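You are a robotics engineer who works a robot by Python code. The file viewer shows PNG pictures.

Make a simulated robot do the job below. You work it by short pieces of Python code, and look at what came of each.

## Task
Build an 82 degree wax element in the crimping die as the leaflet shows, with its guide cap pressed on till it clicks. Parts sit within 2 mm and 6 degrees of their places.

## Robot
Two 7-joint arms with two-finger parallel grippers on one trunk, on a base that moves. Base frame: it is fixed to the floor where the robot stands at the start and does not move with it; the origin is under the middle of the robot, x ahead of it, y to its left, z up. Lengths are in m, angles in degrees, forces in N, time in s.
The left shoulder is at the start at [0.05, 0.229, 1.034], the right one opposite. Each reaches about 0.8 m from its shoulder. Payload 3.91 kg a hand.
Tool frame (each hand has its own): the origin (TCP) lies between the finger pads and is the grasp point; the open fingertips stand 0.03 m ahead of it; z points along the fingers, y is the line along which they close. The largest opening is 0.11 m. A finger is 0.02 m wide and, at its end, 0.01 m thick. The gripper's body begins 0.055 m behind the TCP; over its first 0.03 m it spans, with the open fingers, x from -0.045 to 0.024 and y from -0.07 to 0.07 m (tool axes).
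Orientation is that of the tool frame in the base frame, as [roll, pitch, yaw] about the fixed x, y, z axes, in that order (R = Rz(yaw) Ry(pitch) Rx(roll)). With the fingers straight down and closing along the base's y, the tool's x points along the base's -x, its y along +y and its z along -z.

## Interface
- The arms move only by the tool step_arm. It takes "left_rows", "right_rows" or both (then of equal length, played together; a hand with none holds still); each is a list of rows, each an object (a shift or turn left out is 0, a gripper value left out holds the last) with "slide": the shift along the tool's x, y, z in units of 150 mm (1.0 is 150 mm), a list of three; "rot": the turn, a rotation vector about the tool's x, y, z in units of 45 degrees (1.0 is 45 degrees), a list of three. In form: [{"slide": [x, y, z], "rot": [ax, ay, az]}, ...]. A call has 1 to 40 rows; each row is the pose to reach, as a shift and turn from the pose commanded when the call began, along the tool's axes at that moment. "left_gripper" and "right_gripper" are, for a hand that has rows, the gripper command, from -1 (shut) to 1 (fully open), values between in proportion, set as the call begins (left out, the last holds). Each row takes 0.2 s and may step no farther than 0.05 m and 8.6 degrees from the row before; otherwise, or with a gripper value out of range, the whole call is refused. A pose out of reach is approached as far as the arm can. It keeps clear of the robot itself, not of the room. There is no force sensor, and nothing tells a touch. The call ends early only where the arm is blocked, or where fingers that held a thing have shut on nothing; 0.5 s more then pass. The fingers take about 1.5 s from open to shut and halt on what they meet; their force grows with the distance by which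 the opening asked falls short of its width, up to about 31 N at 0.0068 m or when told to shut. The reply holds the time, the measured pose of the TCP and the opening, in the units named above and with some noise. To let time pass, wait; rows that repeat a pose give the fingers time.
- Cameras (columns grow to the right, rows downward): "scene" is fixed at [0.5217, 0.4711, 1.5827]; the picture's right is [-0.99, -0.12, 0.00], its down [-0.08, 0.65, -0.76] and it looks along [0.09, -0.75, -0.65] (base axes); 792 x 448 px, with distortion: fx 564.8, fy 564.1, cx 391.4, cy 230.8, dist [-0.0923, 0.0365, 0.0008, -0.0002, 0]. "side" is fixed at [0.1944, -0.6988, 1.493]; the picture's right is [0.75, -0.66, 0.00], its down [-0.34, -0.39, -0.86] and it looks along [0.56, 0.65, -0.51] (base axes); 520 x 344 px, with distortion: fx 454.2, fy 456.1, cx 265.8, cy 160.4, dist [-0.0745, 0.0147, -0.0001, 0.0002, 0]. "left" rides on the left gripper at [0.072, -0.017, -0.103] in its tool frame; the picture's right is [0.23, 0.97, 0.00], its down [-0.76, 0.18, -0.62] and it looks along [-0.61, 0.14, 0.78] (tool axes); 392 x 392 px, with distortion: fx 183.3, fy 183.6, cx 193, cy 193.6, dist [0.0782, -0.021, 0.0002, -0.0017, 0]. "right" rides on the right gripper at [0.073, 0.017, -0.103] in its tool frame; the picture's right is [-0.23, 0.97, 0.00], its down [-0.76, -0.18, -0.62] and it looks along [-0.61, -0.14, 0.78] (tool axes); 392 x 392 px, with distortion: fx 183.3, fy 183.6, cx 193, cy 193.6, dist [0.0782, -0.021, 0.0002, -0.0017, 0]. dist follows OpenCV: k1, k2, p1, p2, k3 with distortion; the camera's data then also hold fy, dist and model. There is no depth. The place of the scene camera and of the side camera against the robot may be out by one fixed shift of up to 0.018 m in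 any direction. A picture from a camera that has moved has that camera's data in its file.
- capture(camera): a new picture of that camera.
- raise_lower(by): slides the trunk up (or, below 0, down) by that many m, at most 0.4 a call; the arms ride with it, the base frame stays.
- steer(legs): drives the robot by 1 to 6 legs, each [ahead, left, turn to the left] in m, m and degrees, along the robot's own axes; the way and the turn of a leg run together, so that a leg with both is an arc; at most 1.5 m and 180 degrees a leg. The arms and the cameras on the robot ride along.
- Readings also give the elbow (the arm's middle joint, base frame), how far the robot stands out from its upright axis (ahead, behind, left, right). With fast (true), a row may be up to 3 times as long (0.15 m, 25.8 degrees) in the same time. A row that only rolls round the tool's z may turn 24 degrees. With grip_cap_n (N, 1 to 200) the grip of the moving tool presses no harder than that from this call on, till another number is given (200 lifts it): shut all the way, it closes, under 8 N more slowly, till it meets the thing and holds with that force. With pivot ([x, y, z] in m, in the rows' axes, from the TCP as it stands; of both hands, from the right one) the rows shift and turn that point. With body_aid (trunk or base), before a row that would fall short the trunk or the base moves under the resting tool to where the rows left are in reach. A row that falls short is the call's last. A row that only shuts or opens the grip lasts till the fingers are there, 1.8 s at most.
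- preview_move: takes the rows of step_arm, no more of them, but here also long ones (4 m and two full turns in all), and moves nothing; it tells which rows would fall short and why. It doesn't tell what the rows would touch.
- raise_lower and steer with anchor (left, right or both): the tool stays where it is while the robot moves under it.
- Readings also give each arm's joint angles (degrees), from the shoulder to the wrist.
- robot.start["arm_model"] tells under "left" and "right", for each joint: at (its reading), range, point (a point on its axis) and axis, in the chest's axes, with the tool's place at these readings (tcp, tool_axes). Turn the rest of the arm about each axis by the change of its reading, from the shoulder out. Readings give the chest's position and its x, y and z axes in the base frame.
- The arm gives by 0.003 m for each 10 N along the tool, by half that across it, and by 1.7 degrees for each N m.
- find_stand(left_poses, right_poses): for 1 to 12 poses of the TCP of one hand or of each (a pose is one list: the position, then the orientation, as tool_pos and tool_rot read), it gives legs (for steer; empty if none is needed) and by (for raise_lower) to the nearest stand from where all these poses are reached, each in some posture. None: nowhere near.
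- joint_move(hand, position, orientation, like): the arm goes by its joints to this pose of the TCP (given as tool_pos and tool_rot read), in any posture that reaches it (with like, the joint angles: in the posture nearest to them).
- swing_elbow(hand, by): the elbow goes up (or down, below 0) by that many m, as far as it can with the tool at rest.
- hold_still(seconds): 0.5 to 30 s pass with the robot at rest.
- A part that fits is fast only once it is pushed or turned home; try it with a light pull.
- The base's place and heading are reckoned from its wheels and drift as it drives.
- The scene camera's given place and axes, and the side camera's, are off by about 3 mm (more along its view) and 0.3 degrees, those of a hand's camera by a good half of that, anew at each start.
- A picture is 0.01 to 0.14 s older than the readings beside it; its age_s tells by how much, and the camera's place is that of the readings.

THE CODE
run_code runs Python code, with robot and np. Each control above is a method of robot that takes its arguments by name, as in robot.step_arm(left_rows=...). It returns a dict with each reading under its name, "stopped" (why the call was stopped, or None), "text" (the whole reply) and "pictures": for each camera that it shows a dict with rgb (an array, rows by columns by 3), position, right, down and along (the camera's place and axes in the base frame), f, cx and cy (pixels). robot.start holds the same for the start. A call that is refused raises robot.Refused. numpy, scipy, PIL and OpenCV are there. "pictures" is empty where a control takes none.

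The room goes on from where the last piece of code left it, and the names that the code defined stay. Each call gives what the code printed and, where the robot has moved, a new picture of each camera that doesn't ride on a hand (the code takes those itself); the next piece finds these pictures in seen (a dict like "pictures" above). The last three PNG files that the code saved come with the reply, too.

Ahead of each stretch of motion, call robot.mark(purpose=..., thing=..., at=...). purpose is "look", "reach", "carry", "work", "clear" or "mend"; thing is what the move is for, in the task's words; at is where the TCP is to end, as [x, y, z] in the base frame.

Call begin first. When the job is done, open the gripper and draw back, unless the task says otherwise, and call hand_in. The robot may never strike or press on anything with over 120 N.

Request:
begin()

```text
The code runs in /workdir/runs/start0.
time: 0.0
left_tool_pos: [0.3522, -0.0108, 1.1963]
left_tool_rot: [180.0, -0.1, 180.0]
left_finger_gap: 0.1101
left_joint angles: [132.4, 6.7, -79.3, 70.5, -51.7, 115.2, -103.1]
left_elbow: [0.275, 0.2462, 1.2484]
right_tool_pos: [0.3832, -0.29, 1.2351]
right_tool_rot: [-180.0, 0.0, -179.9]
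right_finger_gap: 0.1102
right_joint angles: [-15.1, 146.5, 42.9, 72.4, -38.4, 114.1, -155.8]
right_elbow: [0.1331, -0.3909, 1.2876]
trunk travel left (down, up): [-0.254, 0.249]
robot x, y, heading: [0.0004, 0.0006, -0.3]
stands out: [0.428, 0.295, 0.311, 0.461]
chest position: [-0.0001, 0.0002, 1.0345]
chest axes: [[1.0, 0.0, 0.0], [0.0, 1.0, 0.0], [0.0, 0.0, 1.0]]
at 0 s; pictures: scene, side
```

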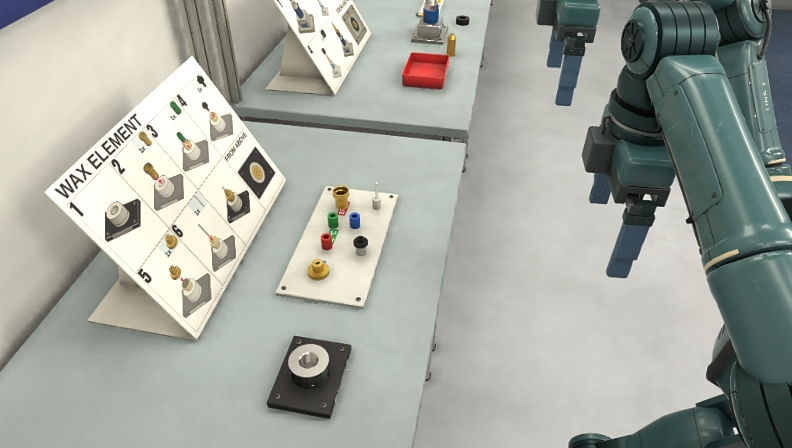

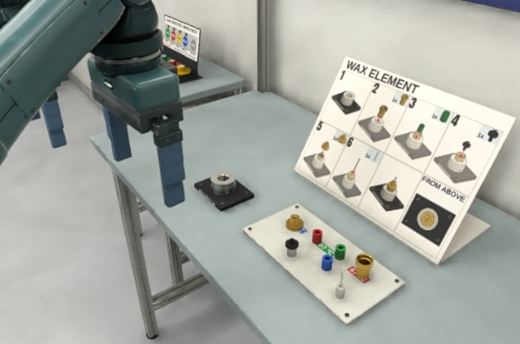

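```python
from PIL import Image
import cv2
print(robot.start.keys())
print(robot.start['text'])
for k,p in robot.start['pictures'].items():
    print(k,{a:b for a,b in p.items() if a!='rgb'})
print(robot.start['arm_model'])
def crop(p,box,s,name):
    im=Image.fromarray(p['rgb'] if isinstance(p,dict) else p).crop(box)
    im=im.resize((int(im.width*s),int(im.height*s)),Image.LANCZOS); im.save(name)
P=robot.start['pictures']
crop(P['scene'],(30,40,300,350),4,'a.png')
crop(P['side'],(280,45,520,275),5,'b.png')
crop(P['scene'],(250,170,420,430),5,'c.png')
```

```text
dict_keys(['stopped', 'text', 'time', 'left_tool_pos', 'left_tool_rot', 'left_finger_gap', 'left_joint angles', 'left_elbow', 'right_tool_pos', 'right_tool_rot', 'right_finger_gap', 'right_joint angles', 'right_elbow', 'trunk travel left (down, up)', 'robot x, y, heading', 'stands out', 'chest position', 'chest axes', 'pictures', 'arm_model'])
time: 0.0
left_tool_pos: [0.3522, -0.0108, 1.1963]
left_tool_rot: [180.0, -0.1, 180.0]
left_finger_gap: 0.1101
left_joint angles: [132.4, 6.7, -79.3, 70.5, -51.7, 115.2, -103.1]
left_elbow: [0.275, 0.2462, 1.2484]
right_tool_pos: [0.3832, -0.29, 1.2351]
right_tool_rot: [-180.0, 0.0, -179.9]
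right_finger_gap: 0.1102
right_joint angles: [-15.1, 146.5, 42.9, 72.4, -38.4, 114.1, -155.8]
right_elbow: [0.1331, -0.3909, 1.2876]
trunk travel left (down, up): [-0.254, 0.249]
robot x, y, heading: [0.0004, 0.0006, -0.3]
stands out: [0.428, 0.295, 0.311, 0.461]
chest position: [-0.0001, 0.0002, 1.0345]
chest axes: [[1.0, 0.0, 0.0], [0.0, 1.0, 0.0], [0.0, 0.0, 1.0]]
scene {'position': array([0.5217, 0.4711, 1.5827]), 'right': array([-0.9926, -0.121 ,  0.    ]), 'down': array([-0.0791,  0.649 , -0.7567]), 'along': array([ 0.0916, -0.7511, -0.6538]), 'f': 564.8, 'cx': 391.4, 'cy': 230.8, 'fy': 564.1, 'dist': array([-0.0923,  0.0365,  0.0008, -0.0002,  0.    ]), 'model': 'radial', 'age_s': 0.049}
right {'position': array([ 0.3094, -0.2727,  1.337 ]), 'right': array([0.2262, 0.9741, 0.0012]), 'down': array([ 0.7613, -0.1776,  0.6236]), 'along': array([ 0.6077, -0.1401, -0.7817]), 'f': 183.3, 'cx': 193.0, 'cy': 193.6, 'fy': 183.6, 'dist': array([ 0.0782, -0.021 ,  0.0002, -0.0017,  0.    ]), 'model': 'radial', 'age_s': 0.028}
left {'position': array([ 0.2786, -0.0262,  1.2985]), 'right': array([-0.2257,  0.9742, -0.0023]), 'down': array([0.7621, 0.178 , 0.6224]), 'along': array([ 0.6068,  0.1387, -0.7827]), 'f': 183.3, 'cx': 193.0, 'cy': 193.6, 'fy': 183.6, 'dist': array([ 0.0782, -0.021 ,  0.0002, -0.0017,  0.    ]), 'model': 'radial', 'age_s': 0.028}
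side {'position': array([ 0.1944, -0.6988,  1.493 ]), 'right': array([ 0.7546, -0.6562,  0.    ]), 'down': array([-0.3376, -0.3882, -0.8575]), 'along': array([ 0.5627,  0.647 , -0.5145]), 'f': 454.2, 'cx': 265.8, 'cy': 160.4, 'fy': 456.1, 'dist': array([-0.0745,  0.0147, -0.0001,  0.0002,  0.    ]), 'model': 'radial', 'age_s': 0.053}
{'left': {'at': [132.45, 6.71, -79.3, 70.54, -51.69, 115.16, -103.13], 'range': [[-66.0, 170.0], [-23.0, 147.0], [-147.0, 147.0], [2.0, 144.0], [-164.0, 164.0], [-115.0, 115.0], [-172.0, 172.0]], 'point': [[0.05, 0.1646, 0.0], [0.05, 0.229, 0.0], [0.1182, 0.2399, 0.0623], [0.2764, 0.2457, 0.2121], [0.3102, 0.1698, 0.2642], [0.3522, -0.0099, 0.351], [0.3522, -0.01, 0.296]], 'axis': [[0.0, -1.0, 0.0], [-0.6749, 0.0, 0.7379], [-0.7328, -0.1168, -0.6703], [0.6792, -0.1844, -0.7104], [-0.2059, 0.8812, -0.4256], [0.9738, 0.2272, -0.0005], [0.0004, 0.0006, 1.0]], 'slides': [False, False, False, False, False, False, False], 'tcp': [0.3521, -0.0101, 0.161], 'tool_axes': [[-1.0, -0.0001, 0.0004], [-0.0001, 1.0, -0.0006], [-0.0004, -0.0006, -1.0]]}, 'right': {'at': [-15.08, 146.51, 42.88, 72.35, -38.43, 114.06, -155.84], 'range': [[-66.0, 170.0], [-23.0, 147.0], [-147.0, 147.0], [2.0, 144.0], [-164.0, 164.0], [-115.0, 115.0], [-172.0, 172.0]], 'point': [[0.05, -0.1646, 0.0], [0.05, -0.229, 0.0], [0.0702, -0.2803, 0.0749], [0.1334, -0.3887, 0.2531], [0.2126, -0.3668, 0.3065], [0.3825, -0.2906, 0.3898], [0.3825, -0.2906, 0.3348]], 'axis': [[0.0, -1.0, 0.0], [-0.9656, 0.0, 0.2601], [0.217, -0.5518, 0.8053], [-0.5519, 0.6111, 0.5674], [0.8331, 0.3736, 0.408], [-0.4092, 0.9125, 0.0], [0.0002, 0.0001, -1.0]], 'slides': [False, False, False, False, False, False, False], 'tcp': [0.3826, -0.2906, 0.1998], 'tool_axes': [[-1.0, 0.0002, -0.0002], [0.0002, 1.0, 0.0001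], [0.0002, 0.0001, -1.0]]}}
at 0 s; pictures: a.png, b.png, c.png
```

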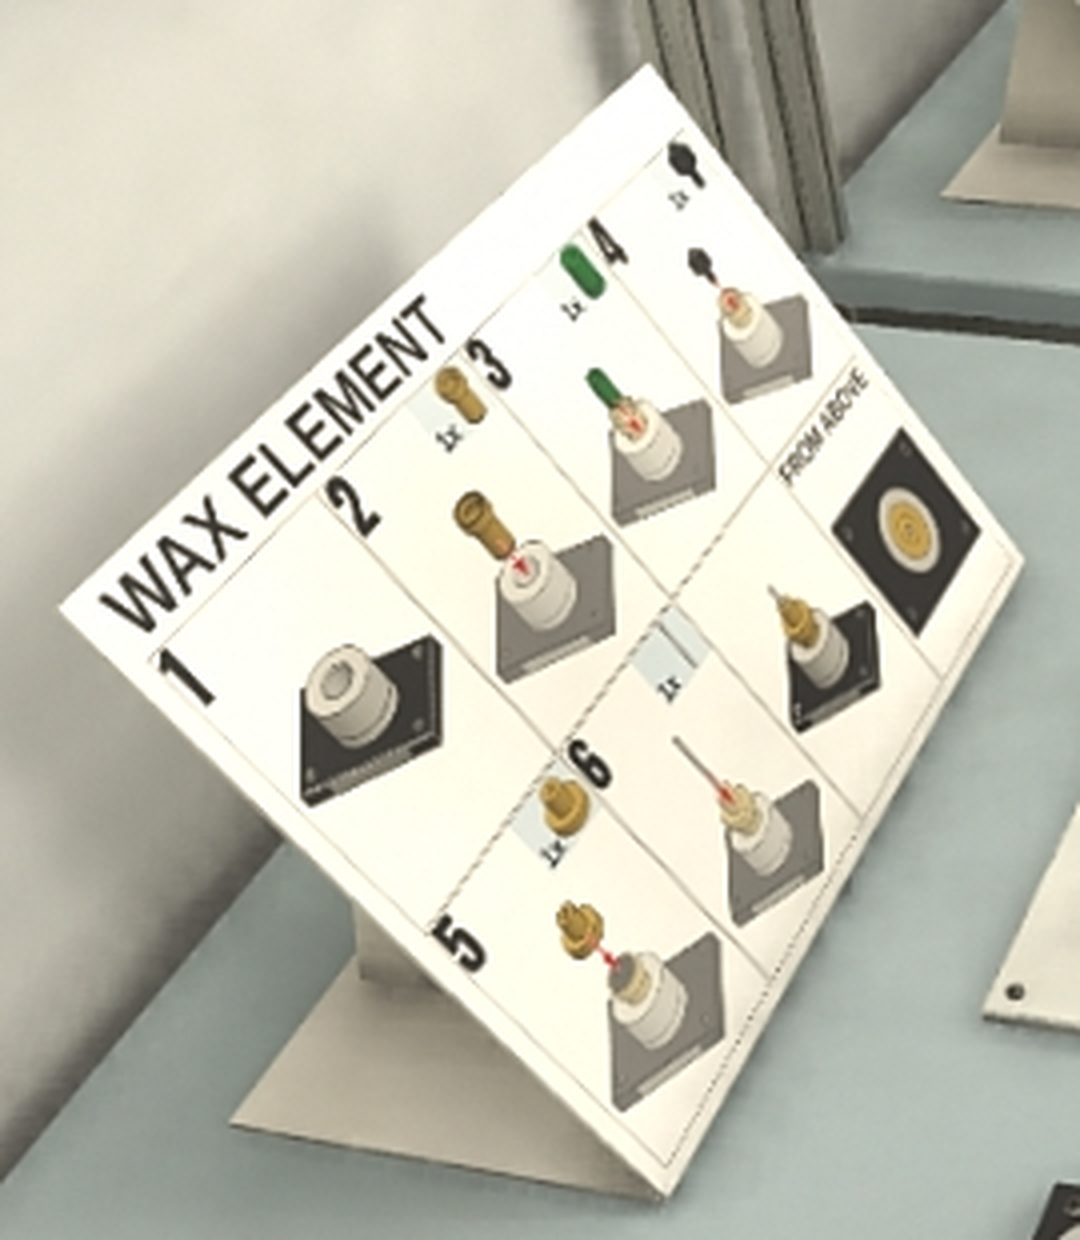

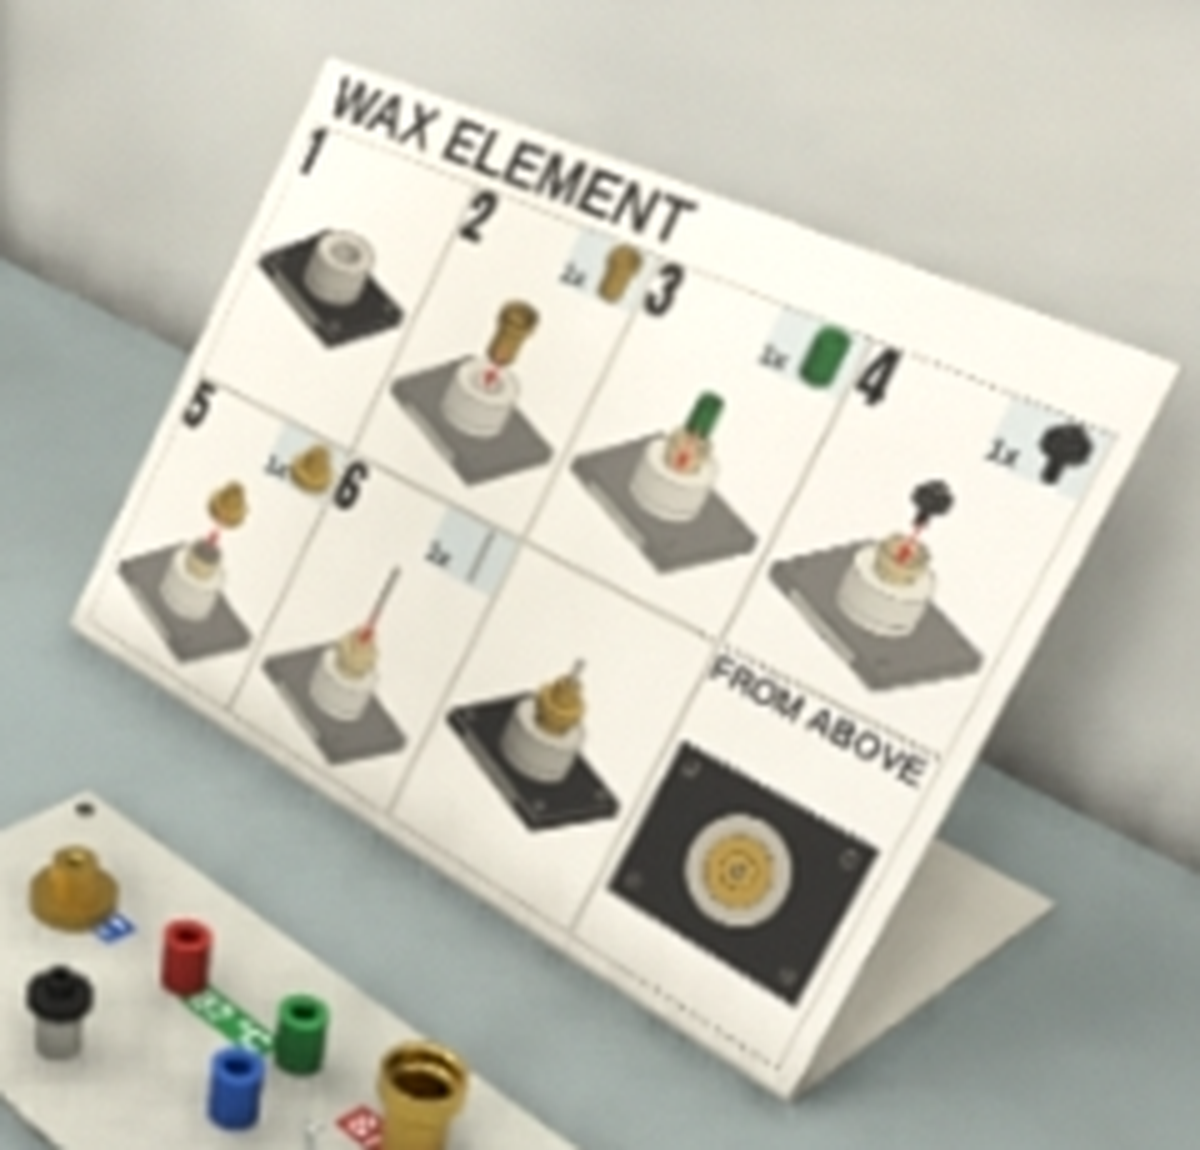

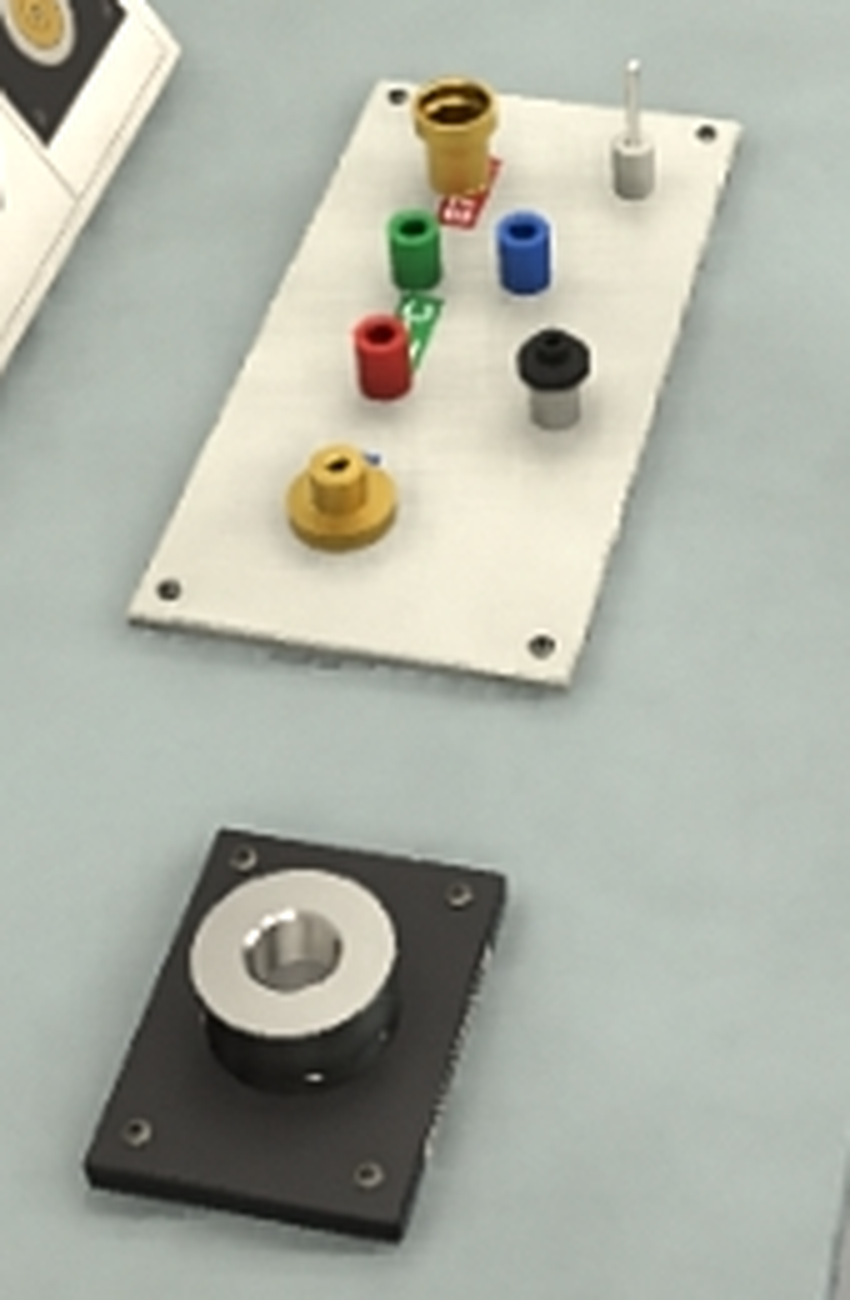

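```python
def cap(cam,n=1):
    ims=[];p=None
    for i in range(n):
        r=robot.capture(camera=cam); p=r['pictures'][cam]; ims.append(p['rgb'].astype(float))
    p=dict(p); p['rgb']=np.clip(np.mean(ims,0)+.5,0,255).astype(np.uint8); p['r']={k:v for k,v in r.items() if k!='pictures'}
    return p
S0=cap('scene',8); D0=cap('side',8); L0=cap('left',3); R0=cap('right',3)
print(R0['r']['text'])
crop(D0,(180,160,420,335),5,'a.png')
crop(L0,(0,0,392,392),2.5,'b.png')
crop(R0,(0,0,392,392),2.5,'c.png')
```

```text
taken
at 0 s; pictures: a.png, b.png, c.png
```

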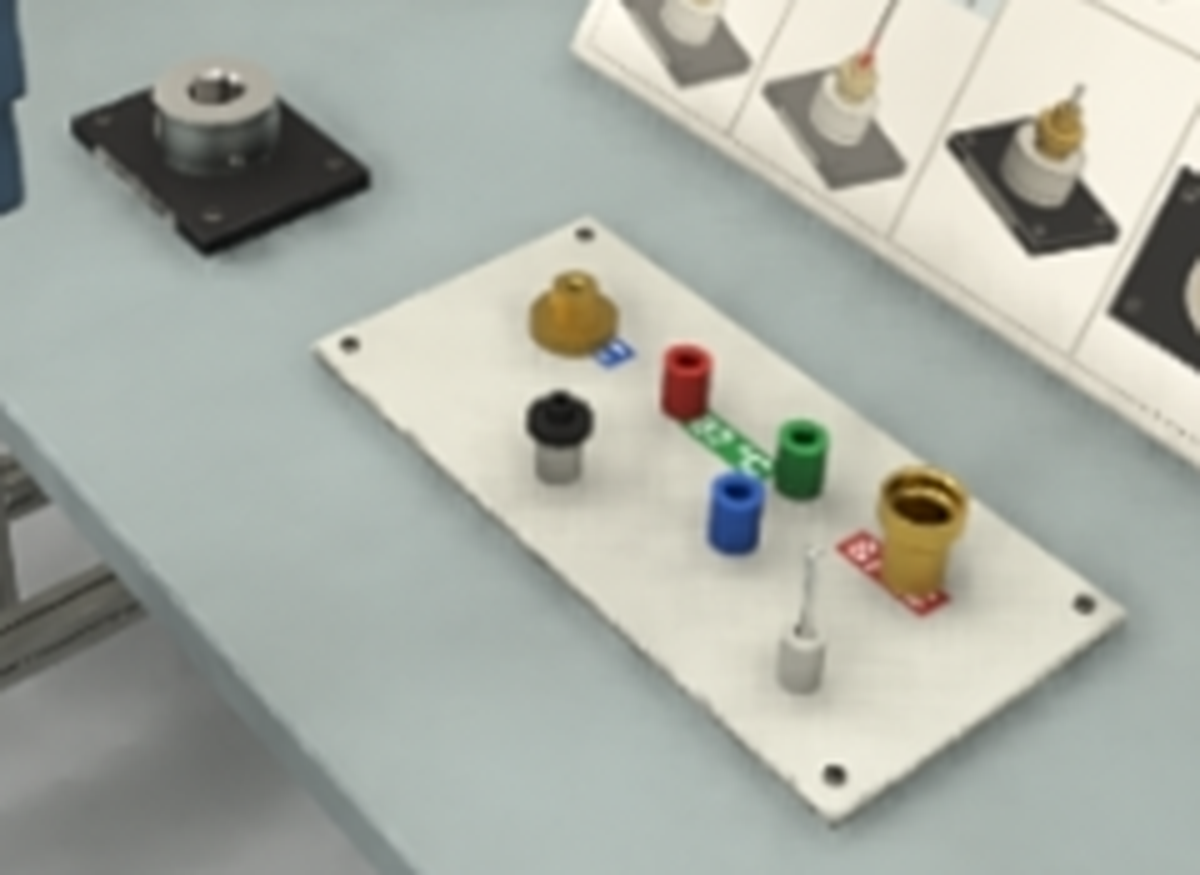

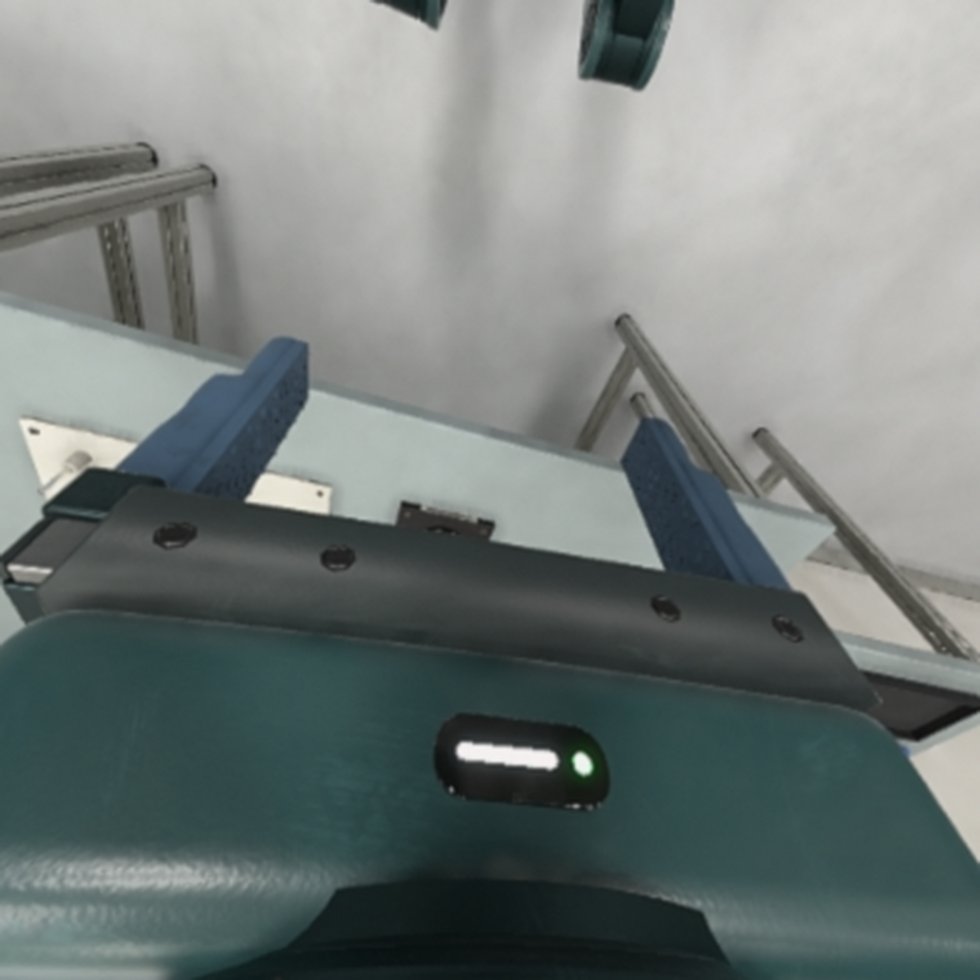

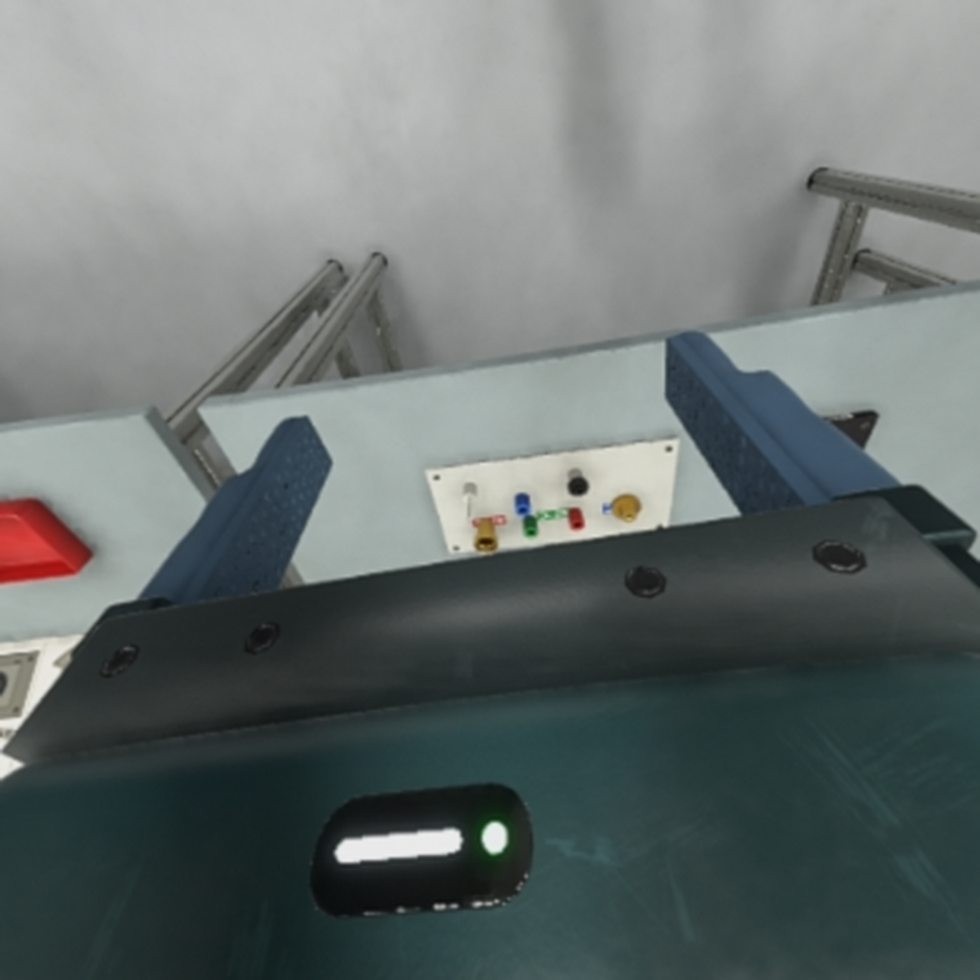

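```python
from scipy.spatial.transform import Rotation as Rot
from scipy.optimize import least_squares
np.set_printoptions(precision=4,suppress=True,linewidth=150)
def Kd(p): return np.array([[p['f'],0,p['cx']],[0,p['fy'],p['cy']],[0,0,1.]]),np.array(p['dist'],float)
def Rc(p):
    R=np.array([p['right'],p['down'],p['along']],float); U,s,Vt=np.linalg.svd(R); return U@Vt
def proj(p,X):
    X=np.atleast_2d(np.array(X,float)); c=(X-p['position'])@Rc(p).T
    x=c[:,0]/c[:,2];y=c[:,1]/c[:,2];k1,k2,p1,p2,k3=p['dist'];r=x*x+y*y
    q=1+k1*r+k2*r*r+k3*r**3
    u=x*q+2*p1*x*y+p2*(r+2*x*x); v=y*q+p1*(r+2*y*y)+2*p2*x*y
    return np.c_[u*p['f']+p['cx'],v*p['fy']+p['cy']]
def ray(p,uv):
    K,d=Kd(p); n=cv2.undistortPointsIter(np.array(uv,float).reshape(-1,1,2),K,d,None,None,(3,100,1e-9)).reshape(-1,2)
    v=np.c_[n,np.ones(len(n))]@Rc(p); v/=np.linalg.norm(v,axis=1)[:,None]
    return v if np.ndim(uv)>1 else v[0]
def onz(p,uv,z):
    v=ray(p,uv); return p['position']+v*((z-p['position'][2])/v[...,2])[...,None]
def tri(obs):
    A=np.zeros((3,3));b=np.zeros(3)
    for p,uv in obs:
        v=ray(p,uv);M=np.eye(3)-np.outer(v,v);A+=M;b+=M@p['position']
    X=np.linalg.solve(A,b)
    return X,[ (proj(p,X)[0]-uv).round(1) for p,uv in obs]
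def un(box,s,uv): return np.array([box[0]+(uv[0]+.5)/s-.5, box[1]+(uv[1]+.5)/s-.5])
sc=lambda *uv: un((250,170),5,uv); sd=lambda *uv: un((180,160),5,uv); hh=lambda *uv: un((0,0),2.5,uv)
pts={'h1':(sc(398,96),sd(1084,603),hh(456,548)),'h2':(sc(707,132),sd(834,775),hh(436,477)),'h3':(sc(541,645),sd(349,344),hh(668,449)),'h4':(sc(168,589),sd(584,233),None),
'cup':(sc(455,100),sd(923,493),hh(485,543)),'green':(sc(413,226),sd(803,436),hh(530,532)),'blue':(sc(523,227),sd(737,490),None),'red':(sc(380,331),sd(687,359),None),
'cap':(sc(337,464),sd(575,283),None),'boot':(sc(552,339),sd(561,399),None),'pin':(sc(633,63),sd(812,549),None),'pinh':(sc(633,149),sd(802,636),None),'die':(sc(293,950),sd(214,89),None),
'd1':(sc(244,857),sd(334,163),None),'d2':(sc(458,893),sd(212,215),None),'d3':(sc(369,1174),sd(102,119),None)}
for k,(a,b,c) in pts.items():
    print(k,*tri([(S0,a),(D0,b)]), *(tri([(S0,a),(R0,c)]) if c is not None else ''),*(tri([(D0,b),(R0,c)]) if c is not None else ''))
```

```text
h1 [ 0.752  -0.4179  0.903 ] [array([2. , 1.8]), array([ 2.3, -2. ])] [ 0.7521 -0.4147  0.9038] [array([1.6, 2.5]), array([-0.4,  1.7])] [ 0.7532 -0.414   0.8946] [array([ 0.1, -0.2]), array([-0. , -0.1])]
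h2 [ 0.6257 -0.4094  0.9035] [array([2.1, 1.5]), array([ 2.5, -1.9])] [ 0.626  -0.4047  0.906 ] [array([1.6, 2. ]), array([-0.4,  1.7])] [ 0.6269 -0.4049  0.8952] [array([ 0.3, -0.5]), array([-0.1, -0.3])]
h3 [ 0.6462 -0.1345  0.9019] [array([2.5, 1.6]), array([ 2. , -1.3])] [ 0.6484 -0.1356  0.9015] [array([1.3, 1.2]), array([-0.3,  1. ])] [ 0.641  -0.1361  0.9041] [array([ 0.5, -0.7]), array([-0.1, -0.6])]
h4 [ 0.7722 -0.1426  0.9019] [array([2.6, 2.1]), array([ 2. , -1.6])]
cup [ 0.7168 -0.3673  0.9417] [array([2. , 1.8]), array([ 2.2, -1.9])] [ 0.7167 -0.3662  0.9399] [array([2., 3.]), array([-0.5,  2.1])] [ 0.7153 -0.3639  0.9342] [array([-0.3,  0.6]), array([0.1, 0.4])]
green [ 0.7219 -0.3093  0.9266] [array([2.3, 1.9]), array([ 2.2, -1.9])] [ 0.7229 -0.309   0.9257] [array([1.8, 2.4]), array([-0.4,  1.7])] [ 0.7191 -0.3069  0.9222] [array([ 0. , -0.1]), array([-0. , -0.1])]
blue [ 0.6816 -0.3132  0.9271] [array([2.3, 1.9]), array([ 2.4, -1.9])]
red [ 0.7216 -0.2504  0.9267] [array([2.5, 2. ]), array([ 2.2, -1.8])]
cap [ 0.7232 -0.1858  0.9244] [array([2.3, 1.8]), array([ 1.9, -1.5])]
boot [ 0.6594 -0.2436  0.9365] [array([2.2, 1.7]), array([ 2.1, -1.5])]
pin [ 0.6492 -0.3721  0.9619] [array([2. , 1.7]), array([ 2.3, -1.9])]
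pinh [ 0.6498 -0.3722  0.9213] [array([2.1, 1.6]), array([ 2.3, -1.8])]
die [0.6902 0.0152 0.9329] [array([2.8, 1.9]), array([ 1.8, -1.2])]
d1 [ 0.7193 -0.0349  0.9058] [array([2.9, 2. ]), array([ 1.9, -1.4])]
d2 [ 0.6537 -0.0307  0.9054] [array([2.7, 1.7]), array([ 1.9, -1.2])]
d3 [0.6604 0.065  0.9041] [array([3. , 1.8]), array([ 1.8, -1. ])]
at 0 s; pictures: none, as the robot has not moved
```

```python
poses=[[x,y,z,180,0,180] for (x,y) in [(0.717,-0.367),(0.723,-0.186),(0.649,-0.372),(0.69,0.015)] for z in (0.935,1.07)]
r=robot.find_stand(right_poses=poses); print(r if r is None else r['text'])
AM=robot.start['arm_model']['right']
def fk(q,M=AM):
    T=np.eye(4);pts=[]
    for i in range(7):
        a=np.array(M['axis'][i]);a=a/np.linalg.norm(a);p=np.array(M['point'][i])
        pts.append(T[:3,:3]@p+T[:3,3])
        R=Rot.from_rotvec(a*np.radians(q[i]-M['at'][i])).as_matrix()
        E=np.eye(4);E[:3,:3]=R;E[:3,3]=p-R@p;T=T@E
    return T[:3,:3]@np.array(M['tcp'])+T[:3,3],T[:3,:3]@np.array(M['tool_axes']).T,pts
lo,hi=np.array(AM['range']).T
def ik(p,R,q0):
    def f(q):
        a,b,_=fk(q); return np.r_[(a-p)*1000,Rot.from_matrix(b@R.T).as_rotvec()*300,(q-q0)*0.003]
    s=least_squares(f,np.clip(q0,lo+1,hi-1),bounds=(lo,hi));return s.x,np.abs(s.fun[:6]).max()
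for bx,by,th in [(0.2,0,0),(0.12,0,30),(0.15,0.0,25),(0.17,0.02,20),(0.18,0.0,25)]:
    Rb=Rot.from_euler('z',th,degrees=True).as_matrix();print(bx,by,th)
    for ps in poses:
        p=Rb.T@(np.array(ps[:3])-[bx,by,1.0345]);R=Rb.T@Rot.from_euler('xyz',ps[3:],degrees=True).as_matrix()
        q,e=ik(p,R,np.array(AM['at']));print('  ',ps[:3],q.round(0),round(e,2),(Rb@fk(q)[2][3]+[bx,by,1.0345]).round(2))
# table edge, leaflet, wheels
for uv in [(467,143),(415,440),(195,338),(287,181)]: print(uv,onz(S0,uv,0.897))
for uv in [(615,85),(425,25)]: print(uv,onz(L0,hh(*uv),0.07))
```

```text
legs: [[0.225, 0.0, 0.0]]
by: 0.1
0.2 0 0
   [0.717, -0.367, 0.935] [ -46.  137.   33.   79.  -55.   76. -164.] 0.0 [ 0.43 -0.43  1.19]
   [0.717, -0.367, 1.07] [ -38.  143.   37.   65.  -49.   94. -170.] 0.0 [ 0.42 -0.41  1.22]
   [0.723, -0.186, 0.935] [ -64.  147.   67.   83.  -68.   85. -136.] 0.0 [ 0.5  -0.38  1.15]
   [0.723, -0.186, 1.07] [ -64.  147.   90.   74.  -72.  107. -136.] 9.93 [ 0.49 -0.38  1.15]
   [0.649, -0.372, 0.935] [ -34.  126.   29.   97.  -61.   77. -157.] 0.0 [ 0.37 -0.47  1.18]
   [0.649, -0.372, 1.07] [ -26.  133.   34.   84.  -52.   94. -162.] 0.0 [ 0.36 -0.45  1.22]
   [0.69, 0.015, 0.935] [ -66.  147.   77.  104.  -71.   74. -112.] 90.9 [ 0.5  -0.38  1.14]
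   [0.69, 0.015, 1.07] [ -62.  147.   90.   97.  -66.   88. -113.] 95.82 [ 0.49 -0.38  1.16]
0.12 0 30
   [0.717, -0.367, 0.935] [   4.  118.  -23.   81.  -59.   79. -168.] 0.0 [ 0.42 -0.41  1.17]
   [0.717, -0.367, 1.07] [  -0.  113.   11.   67.  -72.  108. -168.] 0.0 [ 0.44 -0.41  1.16]
   [0.723, -0.186, 0.935] [ -26.  118.   19.   91.  -65.   81. -139.] 0.0 [ 0.48 -0.37  1.16]
   [0.723, -0.186, 1.07] [ -20.  127.   25.   78.  -56.   97. -145.] 0.0 [ 0.47 -0.34  1.21]
   [0.649, -0.372, 0.935] [ -56.   76.   81.   98.  -95.  115. -157.] 0.0 [ 0.39 -0.46  1.  ]
   [0.649, -0.372, 1.07] [  23.  127.  -22.   85.  -57.   98. -168.] 0.0 [ 0.36 -0.42  1.21]
   [0.69, 0.015, 0.935] [ -42.  147.   31.   89.  -48.   69. -123.] 0.0 [ 0.52 -0.22  1.22]
   [0.69, 0.015, 1.07] [ -37.  147.   44.   76.  -47.   92. -125.] 0.0 [ 0.51 -0.22  1.24]
0.15 0.0 25
   [0.717, -0.367, 0.935] [   1.  115.  -13.   87.  -64.   81. -163.] 0.0 [ 0.43 -0.44  1.16]
   [0.717, -0.367, 1.07] [  -5.  114.   17.   73.  -69.  107. -164.] 0.0 [ 0.44 -0.43  1.16]
   [0.723, -0.186, 0.935] [ -30.  124.   23.   95.  -62.   77. -138.] 0.0 [ 0.49 -0.37  1.18]
   [0.723, -0.186, 1.07] [ -22.  131.   28.   82.  -52.   95. -143.] 0.0 [ 0.47 -0.35  1.22]
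   [0.649, -0.372, 0.935] [  14.  130.  -35.  103.  -54.   69. -167.] 0.0 [ 0.37 -0.42  1.22]
   [0.649, -0.372, 1.07] [  21.  124.  -14.   90.  -58.  100. -163.] 0.0 [ 0.36 -0.44  1.2 ]
   [0.69, 0.015, 0.935] [ -49.  147.   45.   91.  -55.   73. -116.] 0.0 [ 0.55 -0.24  1.2 ]
   [0.69, 0.015, 1.07] [ -46.  147.   62.   78.  -55.   97. -117.] 0.0 [ 0.54 -0.24  1.21]
0.17 0.02 20
   [0.717, -0.367, 0.935] [ -15.  100.   21.   87.  -81.   96. -160.] 0.0 [ 0.43 -0.45  1.09]
   [0.717, -0.367, 1.07] [ -11.  117.   21.   73.  -66.  105. -166.] 0.0 [ 0.43 -0.42  1.18]
   [0.723, -0.186, 0.935] [ -32.  127.   25.   96.  -60.   76. -139.] 0.0 [ 0.49 -0.36  1.19]
   [0.723, -0.186, 1.07] [ -24.  134.   30.   83.  -51.   93. -145.] 0.0 [ 0.47 -0.34  1.23]
   [0.649, -0.372, 0.935] [  11.  126.  -29.  102.  -56.   71. -166.] 0.0 [ 0.37 -0.42  1.21]
   [0.649, -0.372, 1.07] [  15.  106.   11.   89.  -73.  115. -157.] 0.0 [ 0.39 -0.46  1.13]
   [0.69, 0.015, 0.935] [ -53.  147.   54.   93.  -60.   76. -113.] 0.0 [ 0.56 -0.25  1.19]
   [0.69, 0.015, 1.07] [ -55.  147.   77.   80.  -62.  102. -114.] 0.0 [ 0.56 -0.24  1.19]
0.18 0.0 25
   [0.717, -0.367, 0.935] [   8.  123.  -25.   94.  -58.   74. -165.] 0.0 [ 0.43 -0.43  1.2 ]
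   [0.717, -0.367, 1.07] [   5.  107.   18.   81.  -75.  114. -159.] 0.0 [ 0.46 -0.45  1.13]
   [0.723, -0.186, 0.935] [ -24.  120.   21.  103.  -64.   79. -133.] 0.0 [ 0.51 -0.39  1.17]
   [0.723, -0.186, 1.07] [ -16.  128.   27.   90.  -53.   95. -139.] 0.0 [ 0.49 -0.37  1.22]
   [0.649, -0.372, 0.935] [ -59.   74.   83.  109.  -90.  115. -151.] 0.0 [ 0.4  -0.48  1.  ]
   [0.649, -0.372, 1.07] [  27.  130.  -22.   96.  -54.   96. -165.] 0.0 [ 0.36 -0.44  1.22]
   [0.69, 0.015, 0.935] [ -45.  147.   43.   98.  -54.   70. -112.] 0.0 [ 0.57 -0.25  1.21]
   [0.69, 0.015, 1.07] [ -40.  147.   56.   85.  -50.   92. -115.] 0.0 [ 0.55 -0.25  1.23]
(467, 143) [ 0.4839 -0.6414  0.897 ]
(415, 440) [0.5363 0.0961 0.897 ]
(195, 338) [ 0.8873 -0.0294  0.897 ]
(287, 181) [ 0.8522 -0.4478  0.897 ]
(615, 85) [0.1937 0.2187 0.07  ]
(425, 25) [ 0.1975 -0.1572  0.07  ]
at 0 s; pictures: scene, side
```

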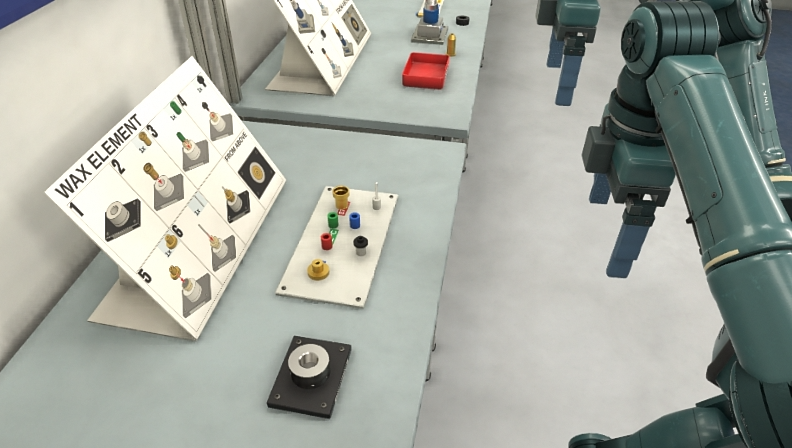

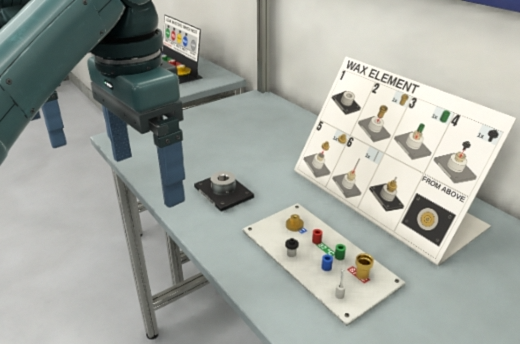

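```python
mid=(lo+hi)/2;half=(hi-lo)/2
def ikm(p,R,q0):
    def f(q):
        a,b,_=fk(q); return np.r_[(a-p)*1000,Rot.from_matrix(b@R.T).as_rotvec()*300,((q-mid)/half)**4*0.5]
    s=least_squares(f,np.clip(q0,lo+1,hi-1),bounds=(lo,hi),max_nfev=150);return s.x,np.abs(s.fun[:6]).max()
for bx,by,th,yw in [(0.17,0.08,20,176),(0.15,0.07,25,176),(0.2,0.12,10,176)]:
    Rb=Rot.from_euler('z',th,degrees=True).as_matrix();print(bx,by,th)
    for ps in poses:
        p=Rb.T@(np.array(ps[:3])-[bx,by,1.0345]);R=Rb.T@Rot.from_euler('xyz',[180,0,yw],degrees=True).as_matrix()
        q,e=ikm(p,R,np.array([-10,120,15,80,-60,85,-150.]));print('  ',ps[:3],q.round(0),round(e,2),(Rb@fk(q)[2][3]+[bx,by,1.0345]).round(2))
    for k in ['left_tool_pos','left_elbow','right_tool_pos']:
        X=Rb@robot.start[k]+[bx,by,0];print(k,X,proj(S0,X),proj(S0,X+[0,0,0.1]))
```

```text
0.17 0.08 20
   [0.717, -0.367, 0.935] [  -1.  106.   -3.   78.  -73.   90. -168.] 0.0 [ 0.42 -0.39  1.12]
   [0.717, -0.367, 1.07] [ -13.  113.   25.   64.  -74.  109. -172.] 0.0 [ 0.43 -0.37  1.16]
   [0.723, -0.186, 0.935] [ -27.  118.   23.   95.  -66.   82. -141.] 0.0 [ 0.47 -0.34  1.16]
   [0.723, -0.186, 1.07] [ -21.  127.   29.   82.  -57.   98. -146.] 0.0 [ 0.46 -0.32  1.21]
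   [0.649, -0.372, 0.935] [  37.  111.  -39.   94.  -73.   89. -165.] 0.0 [ 0.35 -0.41  1.12]
   [0.649, -0.372, 1.07] [  19.  121.  -13.   81.  -62.  102. -171.] 0.0 [ 0.36 -0.38  1.19]
   [0.69, 0.015, 0.935] [ -49.  138.   50.   99.  -62.   77. -113.] 0.0 [ 0.54 -0.24  1.18]
   [0.69, 0.015, 1.07] [ -41.  141.   59.   86.  -54.   96. -118.] 0.0 [ 0.52 -0.23  1.22]
left_tool_pos [0.5047 0.1903 1.1963] [[453.2604 366.1658]] [[463.7388 281.6654]]
left_elbow [0.3442 0.4054 1.2484] [[780.9521 705.6359]] [[919.9652 657.9713]]
right_tool_pos [ 0.6293 -0.0614  1.2351] [[353.9628 150.3429]] [[349.9248  67.6897]]
0.15 0.07 25
   [0.717, -0.367, 0.935] [  14.  107.  -18.   77.  -74.   90. -168.] 0.0 [ 0.42 -0.39  1.12]
   [0.717, -0.367, 1.07] [  -5.  110.   20.   62.  -78.  112. -172.] 0.01 [ 0.44 -0.37  1.14]
   [0.723, -0.186, 0.935] [ -20.  115.   15.   94.  -67.   83. -141.] 0.0 [ 0.47 -0.34  1.16]
   [0.723, -0.186, 1.07] [ -15.  125.   21.   81.  -57.   98. -147.] 0.0 [ 0.46 -0.31  1.21]
   [0.649, -0.372, 0.935] [  46.  114.  -48.   93.  -74.   90. -165.] 0.0 [ 0.35 -0.41  1.12]
   [0.649, -0.372, 1.07] [  26.  122.  -21.   80.  -63.  103. -171.] 0.0 [ 0.36 -0.38  1.18]
   [0.69, 0.015, 0.935] [ -46.  134.   45.   98.  -62.   77. -114.] 0.0 [ 0.54 -0.24  1.18]
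   [0.69, 0.015, 1.07] [ -38.  138.   53.   85.  -54.   96. -118.] 0.0 [ 0.52 -0.23  1.22]
left_tool_pos [0.4738 0.2091 1.1963] [[491.0669 389.1704]] [[508.7195 305.3646]]
left_elbow [0.2952 0.4094 1.2484] [[903.3908 739.8098]] [[1119.8063  717.8706]]
right_tool_pos [ 0.6199 -0.0309  1.2351] [[357.6751 166.0484]] [[353.8497  81.4014]]
0.2 0.12 10
   [0.717, -0.367, 0.935] [ -36.  109.   34.   73.  -75.   91. -172.] 0.0 [ 0.42 -0.37  1.11]
   [0.717, -0.367, 1.07] [ -46.  113.   69.   62.  -85.  115. -172.] 8.06 [ 0.44 -0.35  1.13]
   [0.723, -0.186, 0.935] [ -38.  124.   34.   92.  -64.   80. -146.] 0.0 [ 0.46 -0.32  1.17]
   [0.723, -0.186, 1.07] [ -31.  130.   41.   79.  -57.   98. -150.] 0.0 [ 0.45 -0.3   1.21]
   [0.649, -0.372, 0.935] [   8.  106.   -8.   89.  -74.   90. -169.] 0.0 [ 0.35 -0.39  1.12]
   [0.649, -0.372, 1.07] [  -5.  112.   21.   76.  -72.  110. -172.] 0.0 [ 0.37 -0.37  1.15]
   [0.69, 0.015, 0.935] [ -53.  143.   57.   99.  -63.   78. -116.] 0.0 [ 0.53 -0.23  1.18]
   [0.69, 0.015, 1.07] [ -45.  146.   66.   86.  -55.   96. -120.] 0.0 [ 0.51 -0.22  1.22]
left_tool_pos [0.5487 0.1705 1.1963] [[402.5822 342.093 ]] [[404.3845 257.2737]]
left_elbow [0.4281 0.4102 1.2484] [[601.2807 692.9113]] [[673.6778 639.3483]]
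right_tool_pos [ 0.6277 -0.0991  1.2351] [[360.7164 133.2833]] [[357.5851  52.9295]]
at 0 s; pictures: none, as the robot has not moved
```

```python
robot.mark(purpose="reach",thing="brass cup of the wax element",at=[0.634,-0.065,1.235])
r=robot.steer(legs=[[0.178,0.027,22]]); print(r['text']); LAST=r
R1=cap('right',4); crop(R1,(0,0,392,260),3,'a.png')
print(R1['r'])
```

```text
time: 1.8
left_tool_pos: [0.4978, 0.1815, 1.195]
left_tool_rot: [180.0, 0.0, -158.2]
left_finger_gap: 0.1101
left_joint angles: [132.5, 6.7, -79.3, 70.5, -51.7, 115.2, -103.1]
left_elbow: [0.3337, 0.3878, 1.2458]
right_tool_pos: [0.6303, -0.0693, 1.2339]
right_tool_rot: [-180.0, 0.1, -158.3]
right_finger_gap: 0.1102
right_joint angles: [-15.1, 146.5, 42.9, 72.4, -38.4, 114.1, -155.8]
right_elbow: [0.4327, -0.2524, 1.2884]
trunk travel left (down, up): [-0.254, 0.249]
robot x, y, heading: [0.1625, 0.0577, 21.5]
stands out: [0.428, 0.295, 0.312, 0.461]
chest position: [0.1675, 0.0604, 1.0345]
chest axes: [[0.9282, 0.372, -0.0004], [-0.372, 0.9282, 0.0], [0.0004, 0.0002, 1.0]]
{'stopped': None, 'text': 'taken', 'taken': ''}
at 2 s; pictures: scene, side, a.png
```

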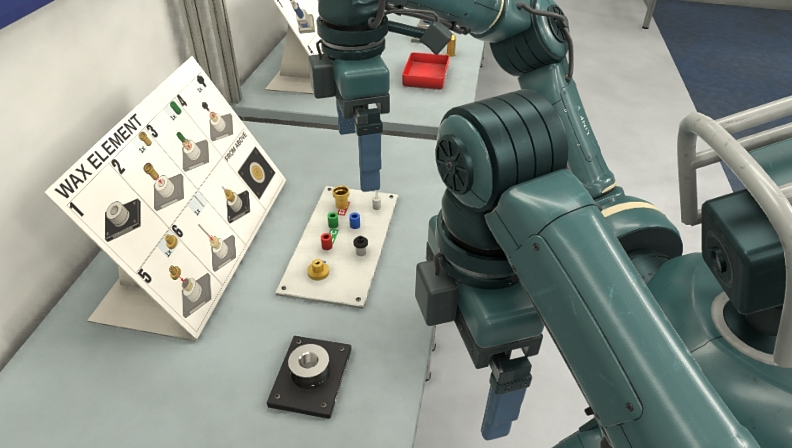

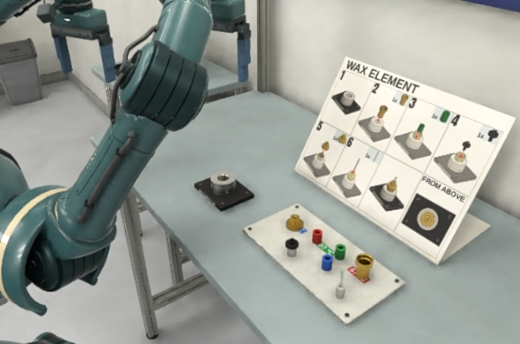

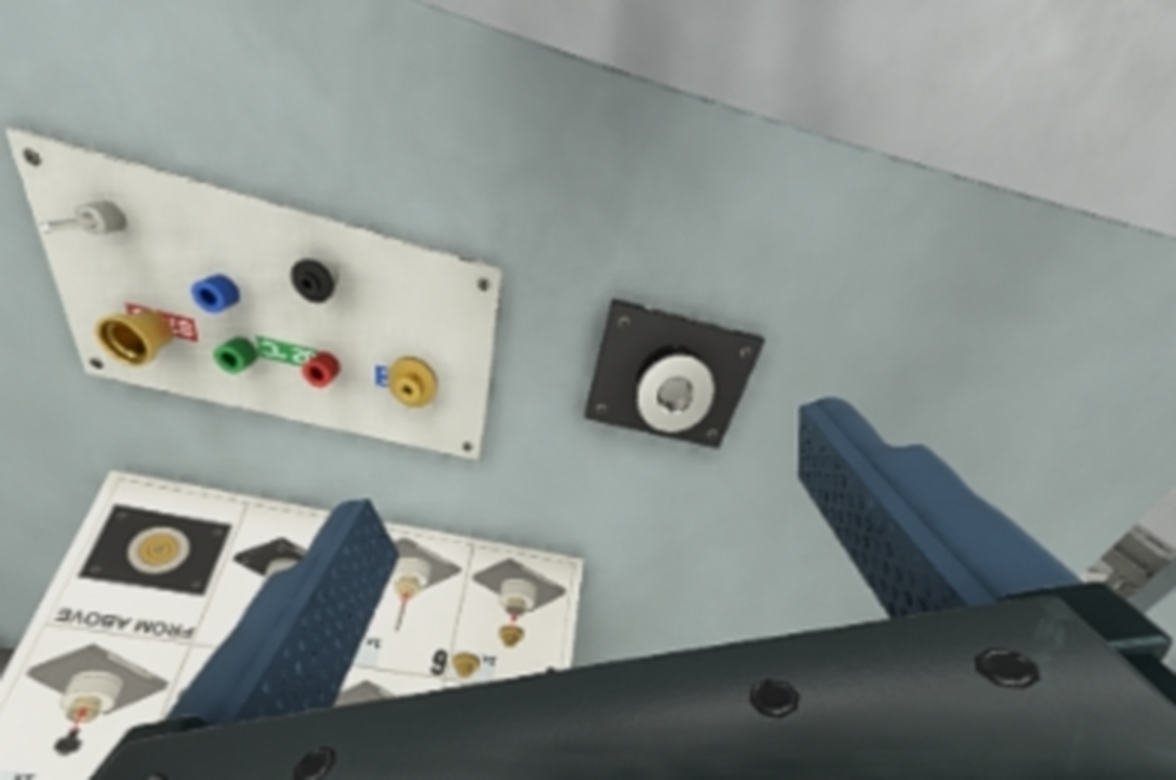

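```python
def cap(cam,n=1):
    ps=[robot.capture(camera=cam)['pictures'][cam] for i in range(n)]
    p=dict(ps[-1]); p['f32']=np.mean([q['rgb'].astype(np.float32) for q in ps],0); p['rgb']=np.clip(p['f32']+.5,0,255).astype(np.uint8)
    for k in ['position','right','down','along']:
        A=np.array([q[k] for q in ps]); p[k]=A.mean(0); p[k+'_sd']=A.std(0)
    return p
import time
t=time.time(); R1=cap('right',12); print(time.time()-t)
print({k:(v*1000 if 'sd' in k else v) for k,v in R1.items() if k not in('rgb','f32')})
def Rof(rpy): return Rot.from_euler('xyz',rpy,degrees=True).as_matrix()
for p,rr in [(R1,LAST),(robot.start['pictures']['right'],robot.start)]:
    R=Rof(rr['right_tool_rot']);print(R.T@(p['position']-rr['right_tool_pos']));print(Rc(p)@R)
def mkrows(p0,R0_,plist):
    return [{'slide':list(R0_.T@(np.array(p)-p0)/0.15),'rot':list(Rot.from_matrix(R0_.T@R).as_rotvec(degrees=True)/45)} for p,R in plist]
Rw=Rof([180,0,172])
pl=[([0.717,-0.367,1.03],Rw),([0.717,-0.367,0.95],Rw),([0.717,-0.367,1.03],Rw),([0.69,0.015,1.03],Rw),([0.69,0.015,0.96],Rw),([0.69,0.015,1.03],Rw),([0.649,-0.372,1.03],Rw),([0.649,-0.372,0.97],Rw),([0.649,-0.372,1.04],Rw),([0.69,0.015,1.07],Rw)]
print(robot.preview_move(right_rows=mkrows(np.array(LAST['right_tool_pos']),Rof(LAST['right_tool_rot']),pl))['text'])
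```

```text
4.0519726276397705
{'position': array([ 0.5566, -0.0791,  1.3373]), 'right': array([-0.1524,  0.9883,  0.0009]), 'down': array([0.7733, 0.1187, 0.6228]), 'along': array([ 0.6154,  0.0957, -0.7824]), 'f': 183.3, 'cx': 193.0, 'cy': 193.6, 'fy': 183.6, 'dist': array([ 0.0782, -0.021 ,  0.0002, -0.0017,  0.    ]), 'model': 'radial', 'age_s': 0.043, 'position_sd': array([0., 0., 0.]), 'right_sd': array([0., 0., 0.]), 'down_sd': array([0., 0., 0.]), 'along_sd': array([0., 0., 0.])}
[ 0.0719  0.0181 -0.1035]
[[-0.2238  0.9746 -0.0005]
 [-0.7635 -0.1757 -0.6215]
 [-0.6058 -0.1387  0.7834]]
[ 0.0738  0.0174 -0.1019]
[[-0.2279  0.9737 -0.0012]
 [-0.761  -0.1789 -0.6236]
 [-0.6074 -0.1412  0.7817]]
every row is in reach
at 2 s; pictures: scene, side
```

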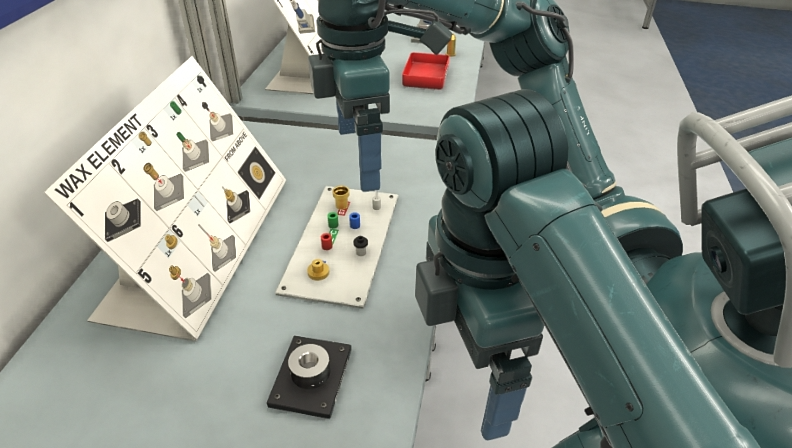

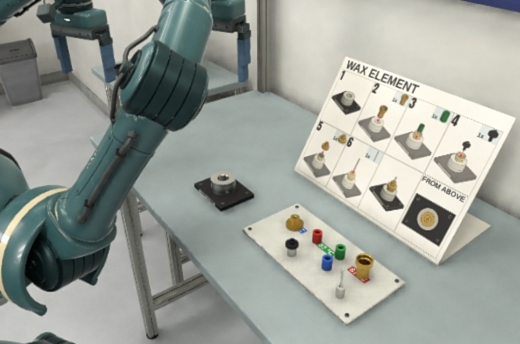

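```python
h3=lambda *uv: un((0,0),3,uv)
o1={'h1':h3(96,363),'h2':h3(32,157),'h3':h3(483,284),'h4':h3(467,446),'cup':h3(122,342),'green':h3(229,357),'blue':h3(208,295),'red':h3(317,374),'cap':h3(407,389),'boot':h3(309,283),'pin':h3(45,226),'die':h3(675,393),'d1':h3(601,408),'d2':h3(624,321),'d3':h3(745,351)}
names=list(o1)
def shifted(p,d,w=None):
    q=dict(p);q['position']=p['position']+d
    if w is not None:
        R=Rot.from_rotvec(w).as_matrix()
        for k in ['right','down','along']: q[k]=R@p[k]
    return q
def f(x):
    S=shifted(S0,x[0:3]+x[3:6],x[9:12]);D=shifted(D0,x[0:3]+x[6:9],x[12:15]);X=x[15:].reshape(-1,3);e=[]
    for k,Xi in zip(names,X):
        e+=list((proj(S,Xi)[0]-pts[k][0])/.4)+list((proj(D,Xi)[0]-pts[k][1])/.4)+list((proj(R1,Xi)[0]-o1[k])/.4)
    return np.r_[e,x[0:3]/.012,x[3:9]/.004,x[9:15]/.006]
x0=np.r_[np.zeros(15),np.ravel([tri([(S0,pts[k][0]),(D0,pts[k][1])])[0] for k in names])]
s=least_squares(f,x0);print(s.cost,s.x[:15])
W=dict(zip(names,s.x[15:].reshape(-1,3)))
for k in W:print(k,W[k])
a=robot.capture(camera='right')['pictures']['right']['rgb'].astype(float);b=robot.capture(camera='right')['pictures']['right']['rgb'].astype(float);print((a-b).std())
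crop(S0,(320,175,395,235),14,'a.png');crop(S0,(300,225,375,290),14,'b.png')
```

```text
6.739838440653695 [ 0.0018 -0.0013 -0.0121 -0.0001  0.0004 -0.0026  0.0003 -0.0005  0.0012  0.0029  0.0006 -0.0029  0.0006 -0.0034 -0.0035]
h1 [ 0.7548 -0.4191  0.889 ]
h2 [ 0.6291 -0.4094  0.8888]
h3 [ 0.65   -0.1341  0.8885]
h4 [ 0.7758 -0.1433  0.8887]
cup [ 0.7199 -0.3681  0.9278]
green [ 0.7247 -0.3099  0.9127]
blue [ 0.6846 -0.3133  0.913 ]
red [ 0.725  -0.2505  0.9131]
cap [ 0.7264 -0.1862  0.9109]
boot [ 0.6627 -0.243   0.9227]
pin [ 0.6522 -0.3726  0.9479]
die [0.694  0.0154 0.9203]
d1 [ 0.7233 -0.035   0.893 ]
d2 [ 0.6574 -0.0301  0.8926]
d3 [0.6644 0.0657 0.892 ]
1.9766428788963473
at 2 s; pictures: a.png, b.png
```

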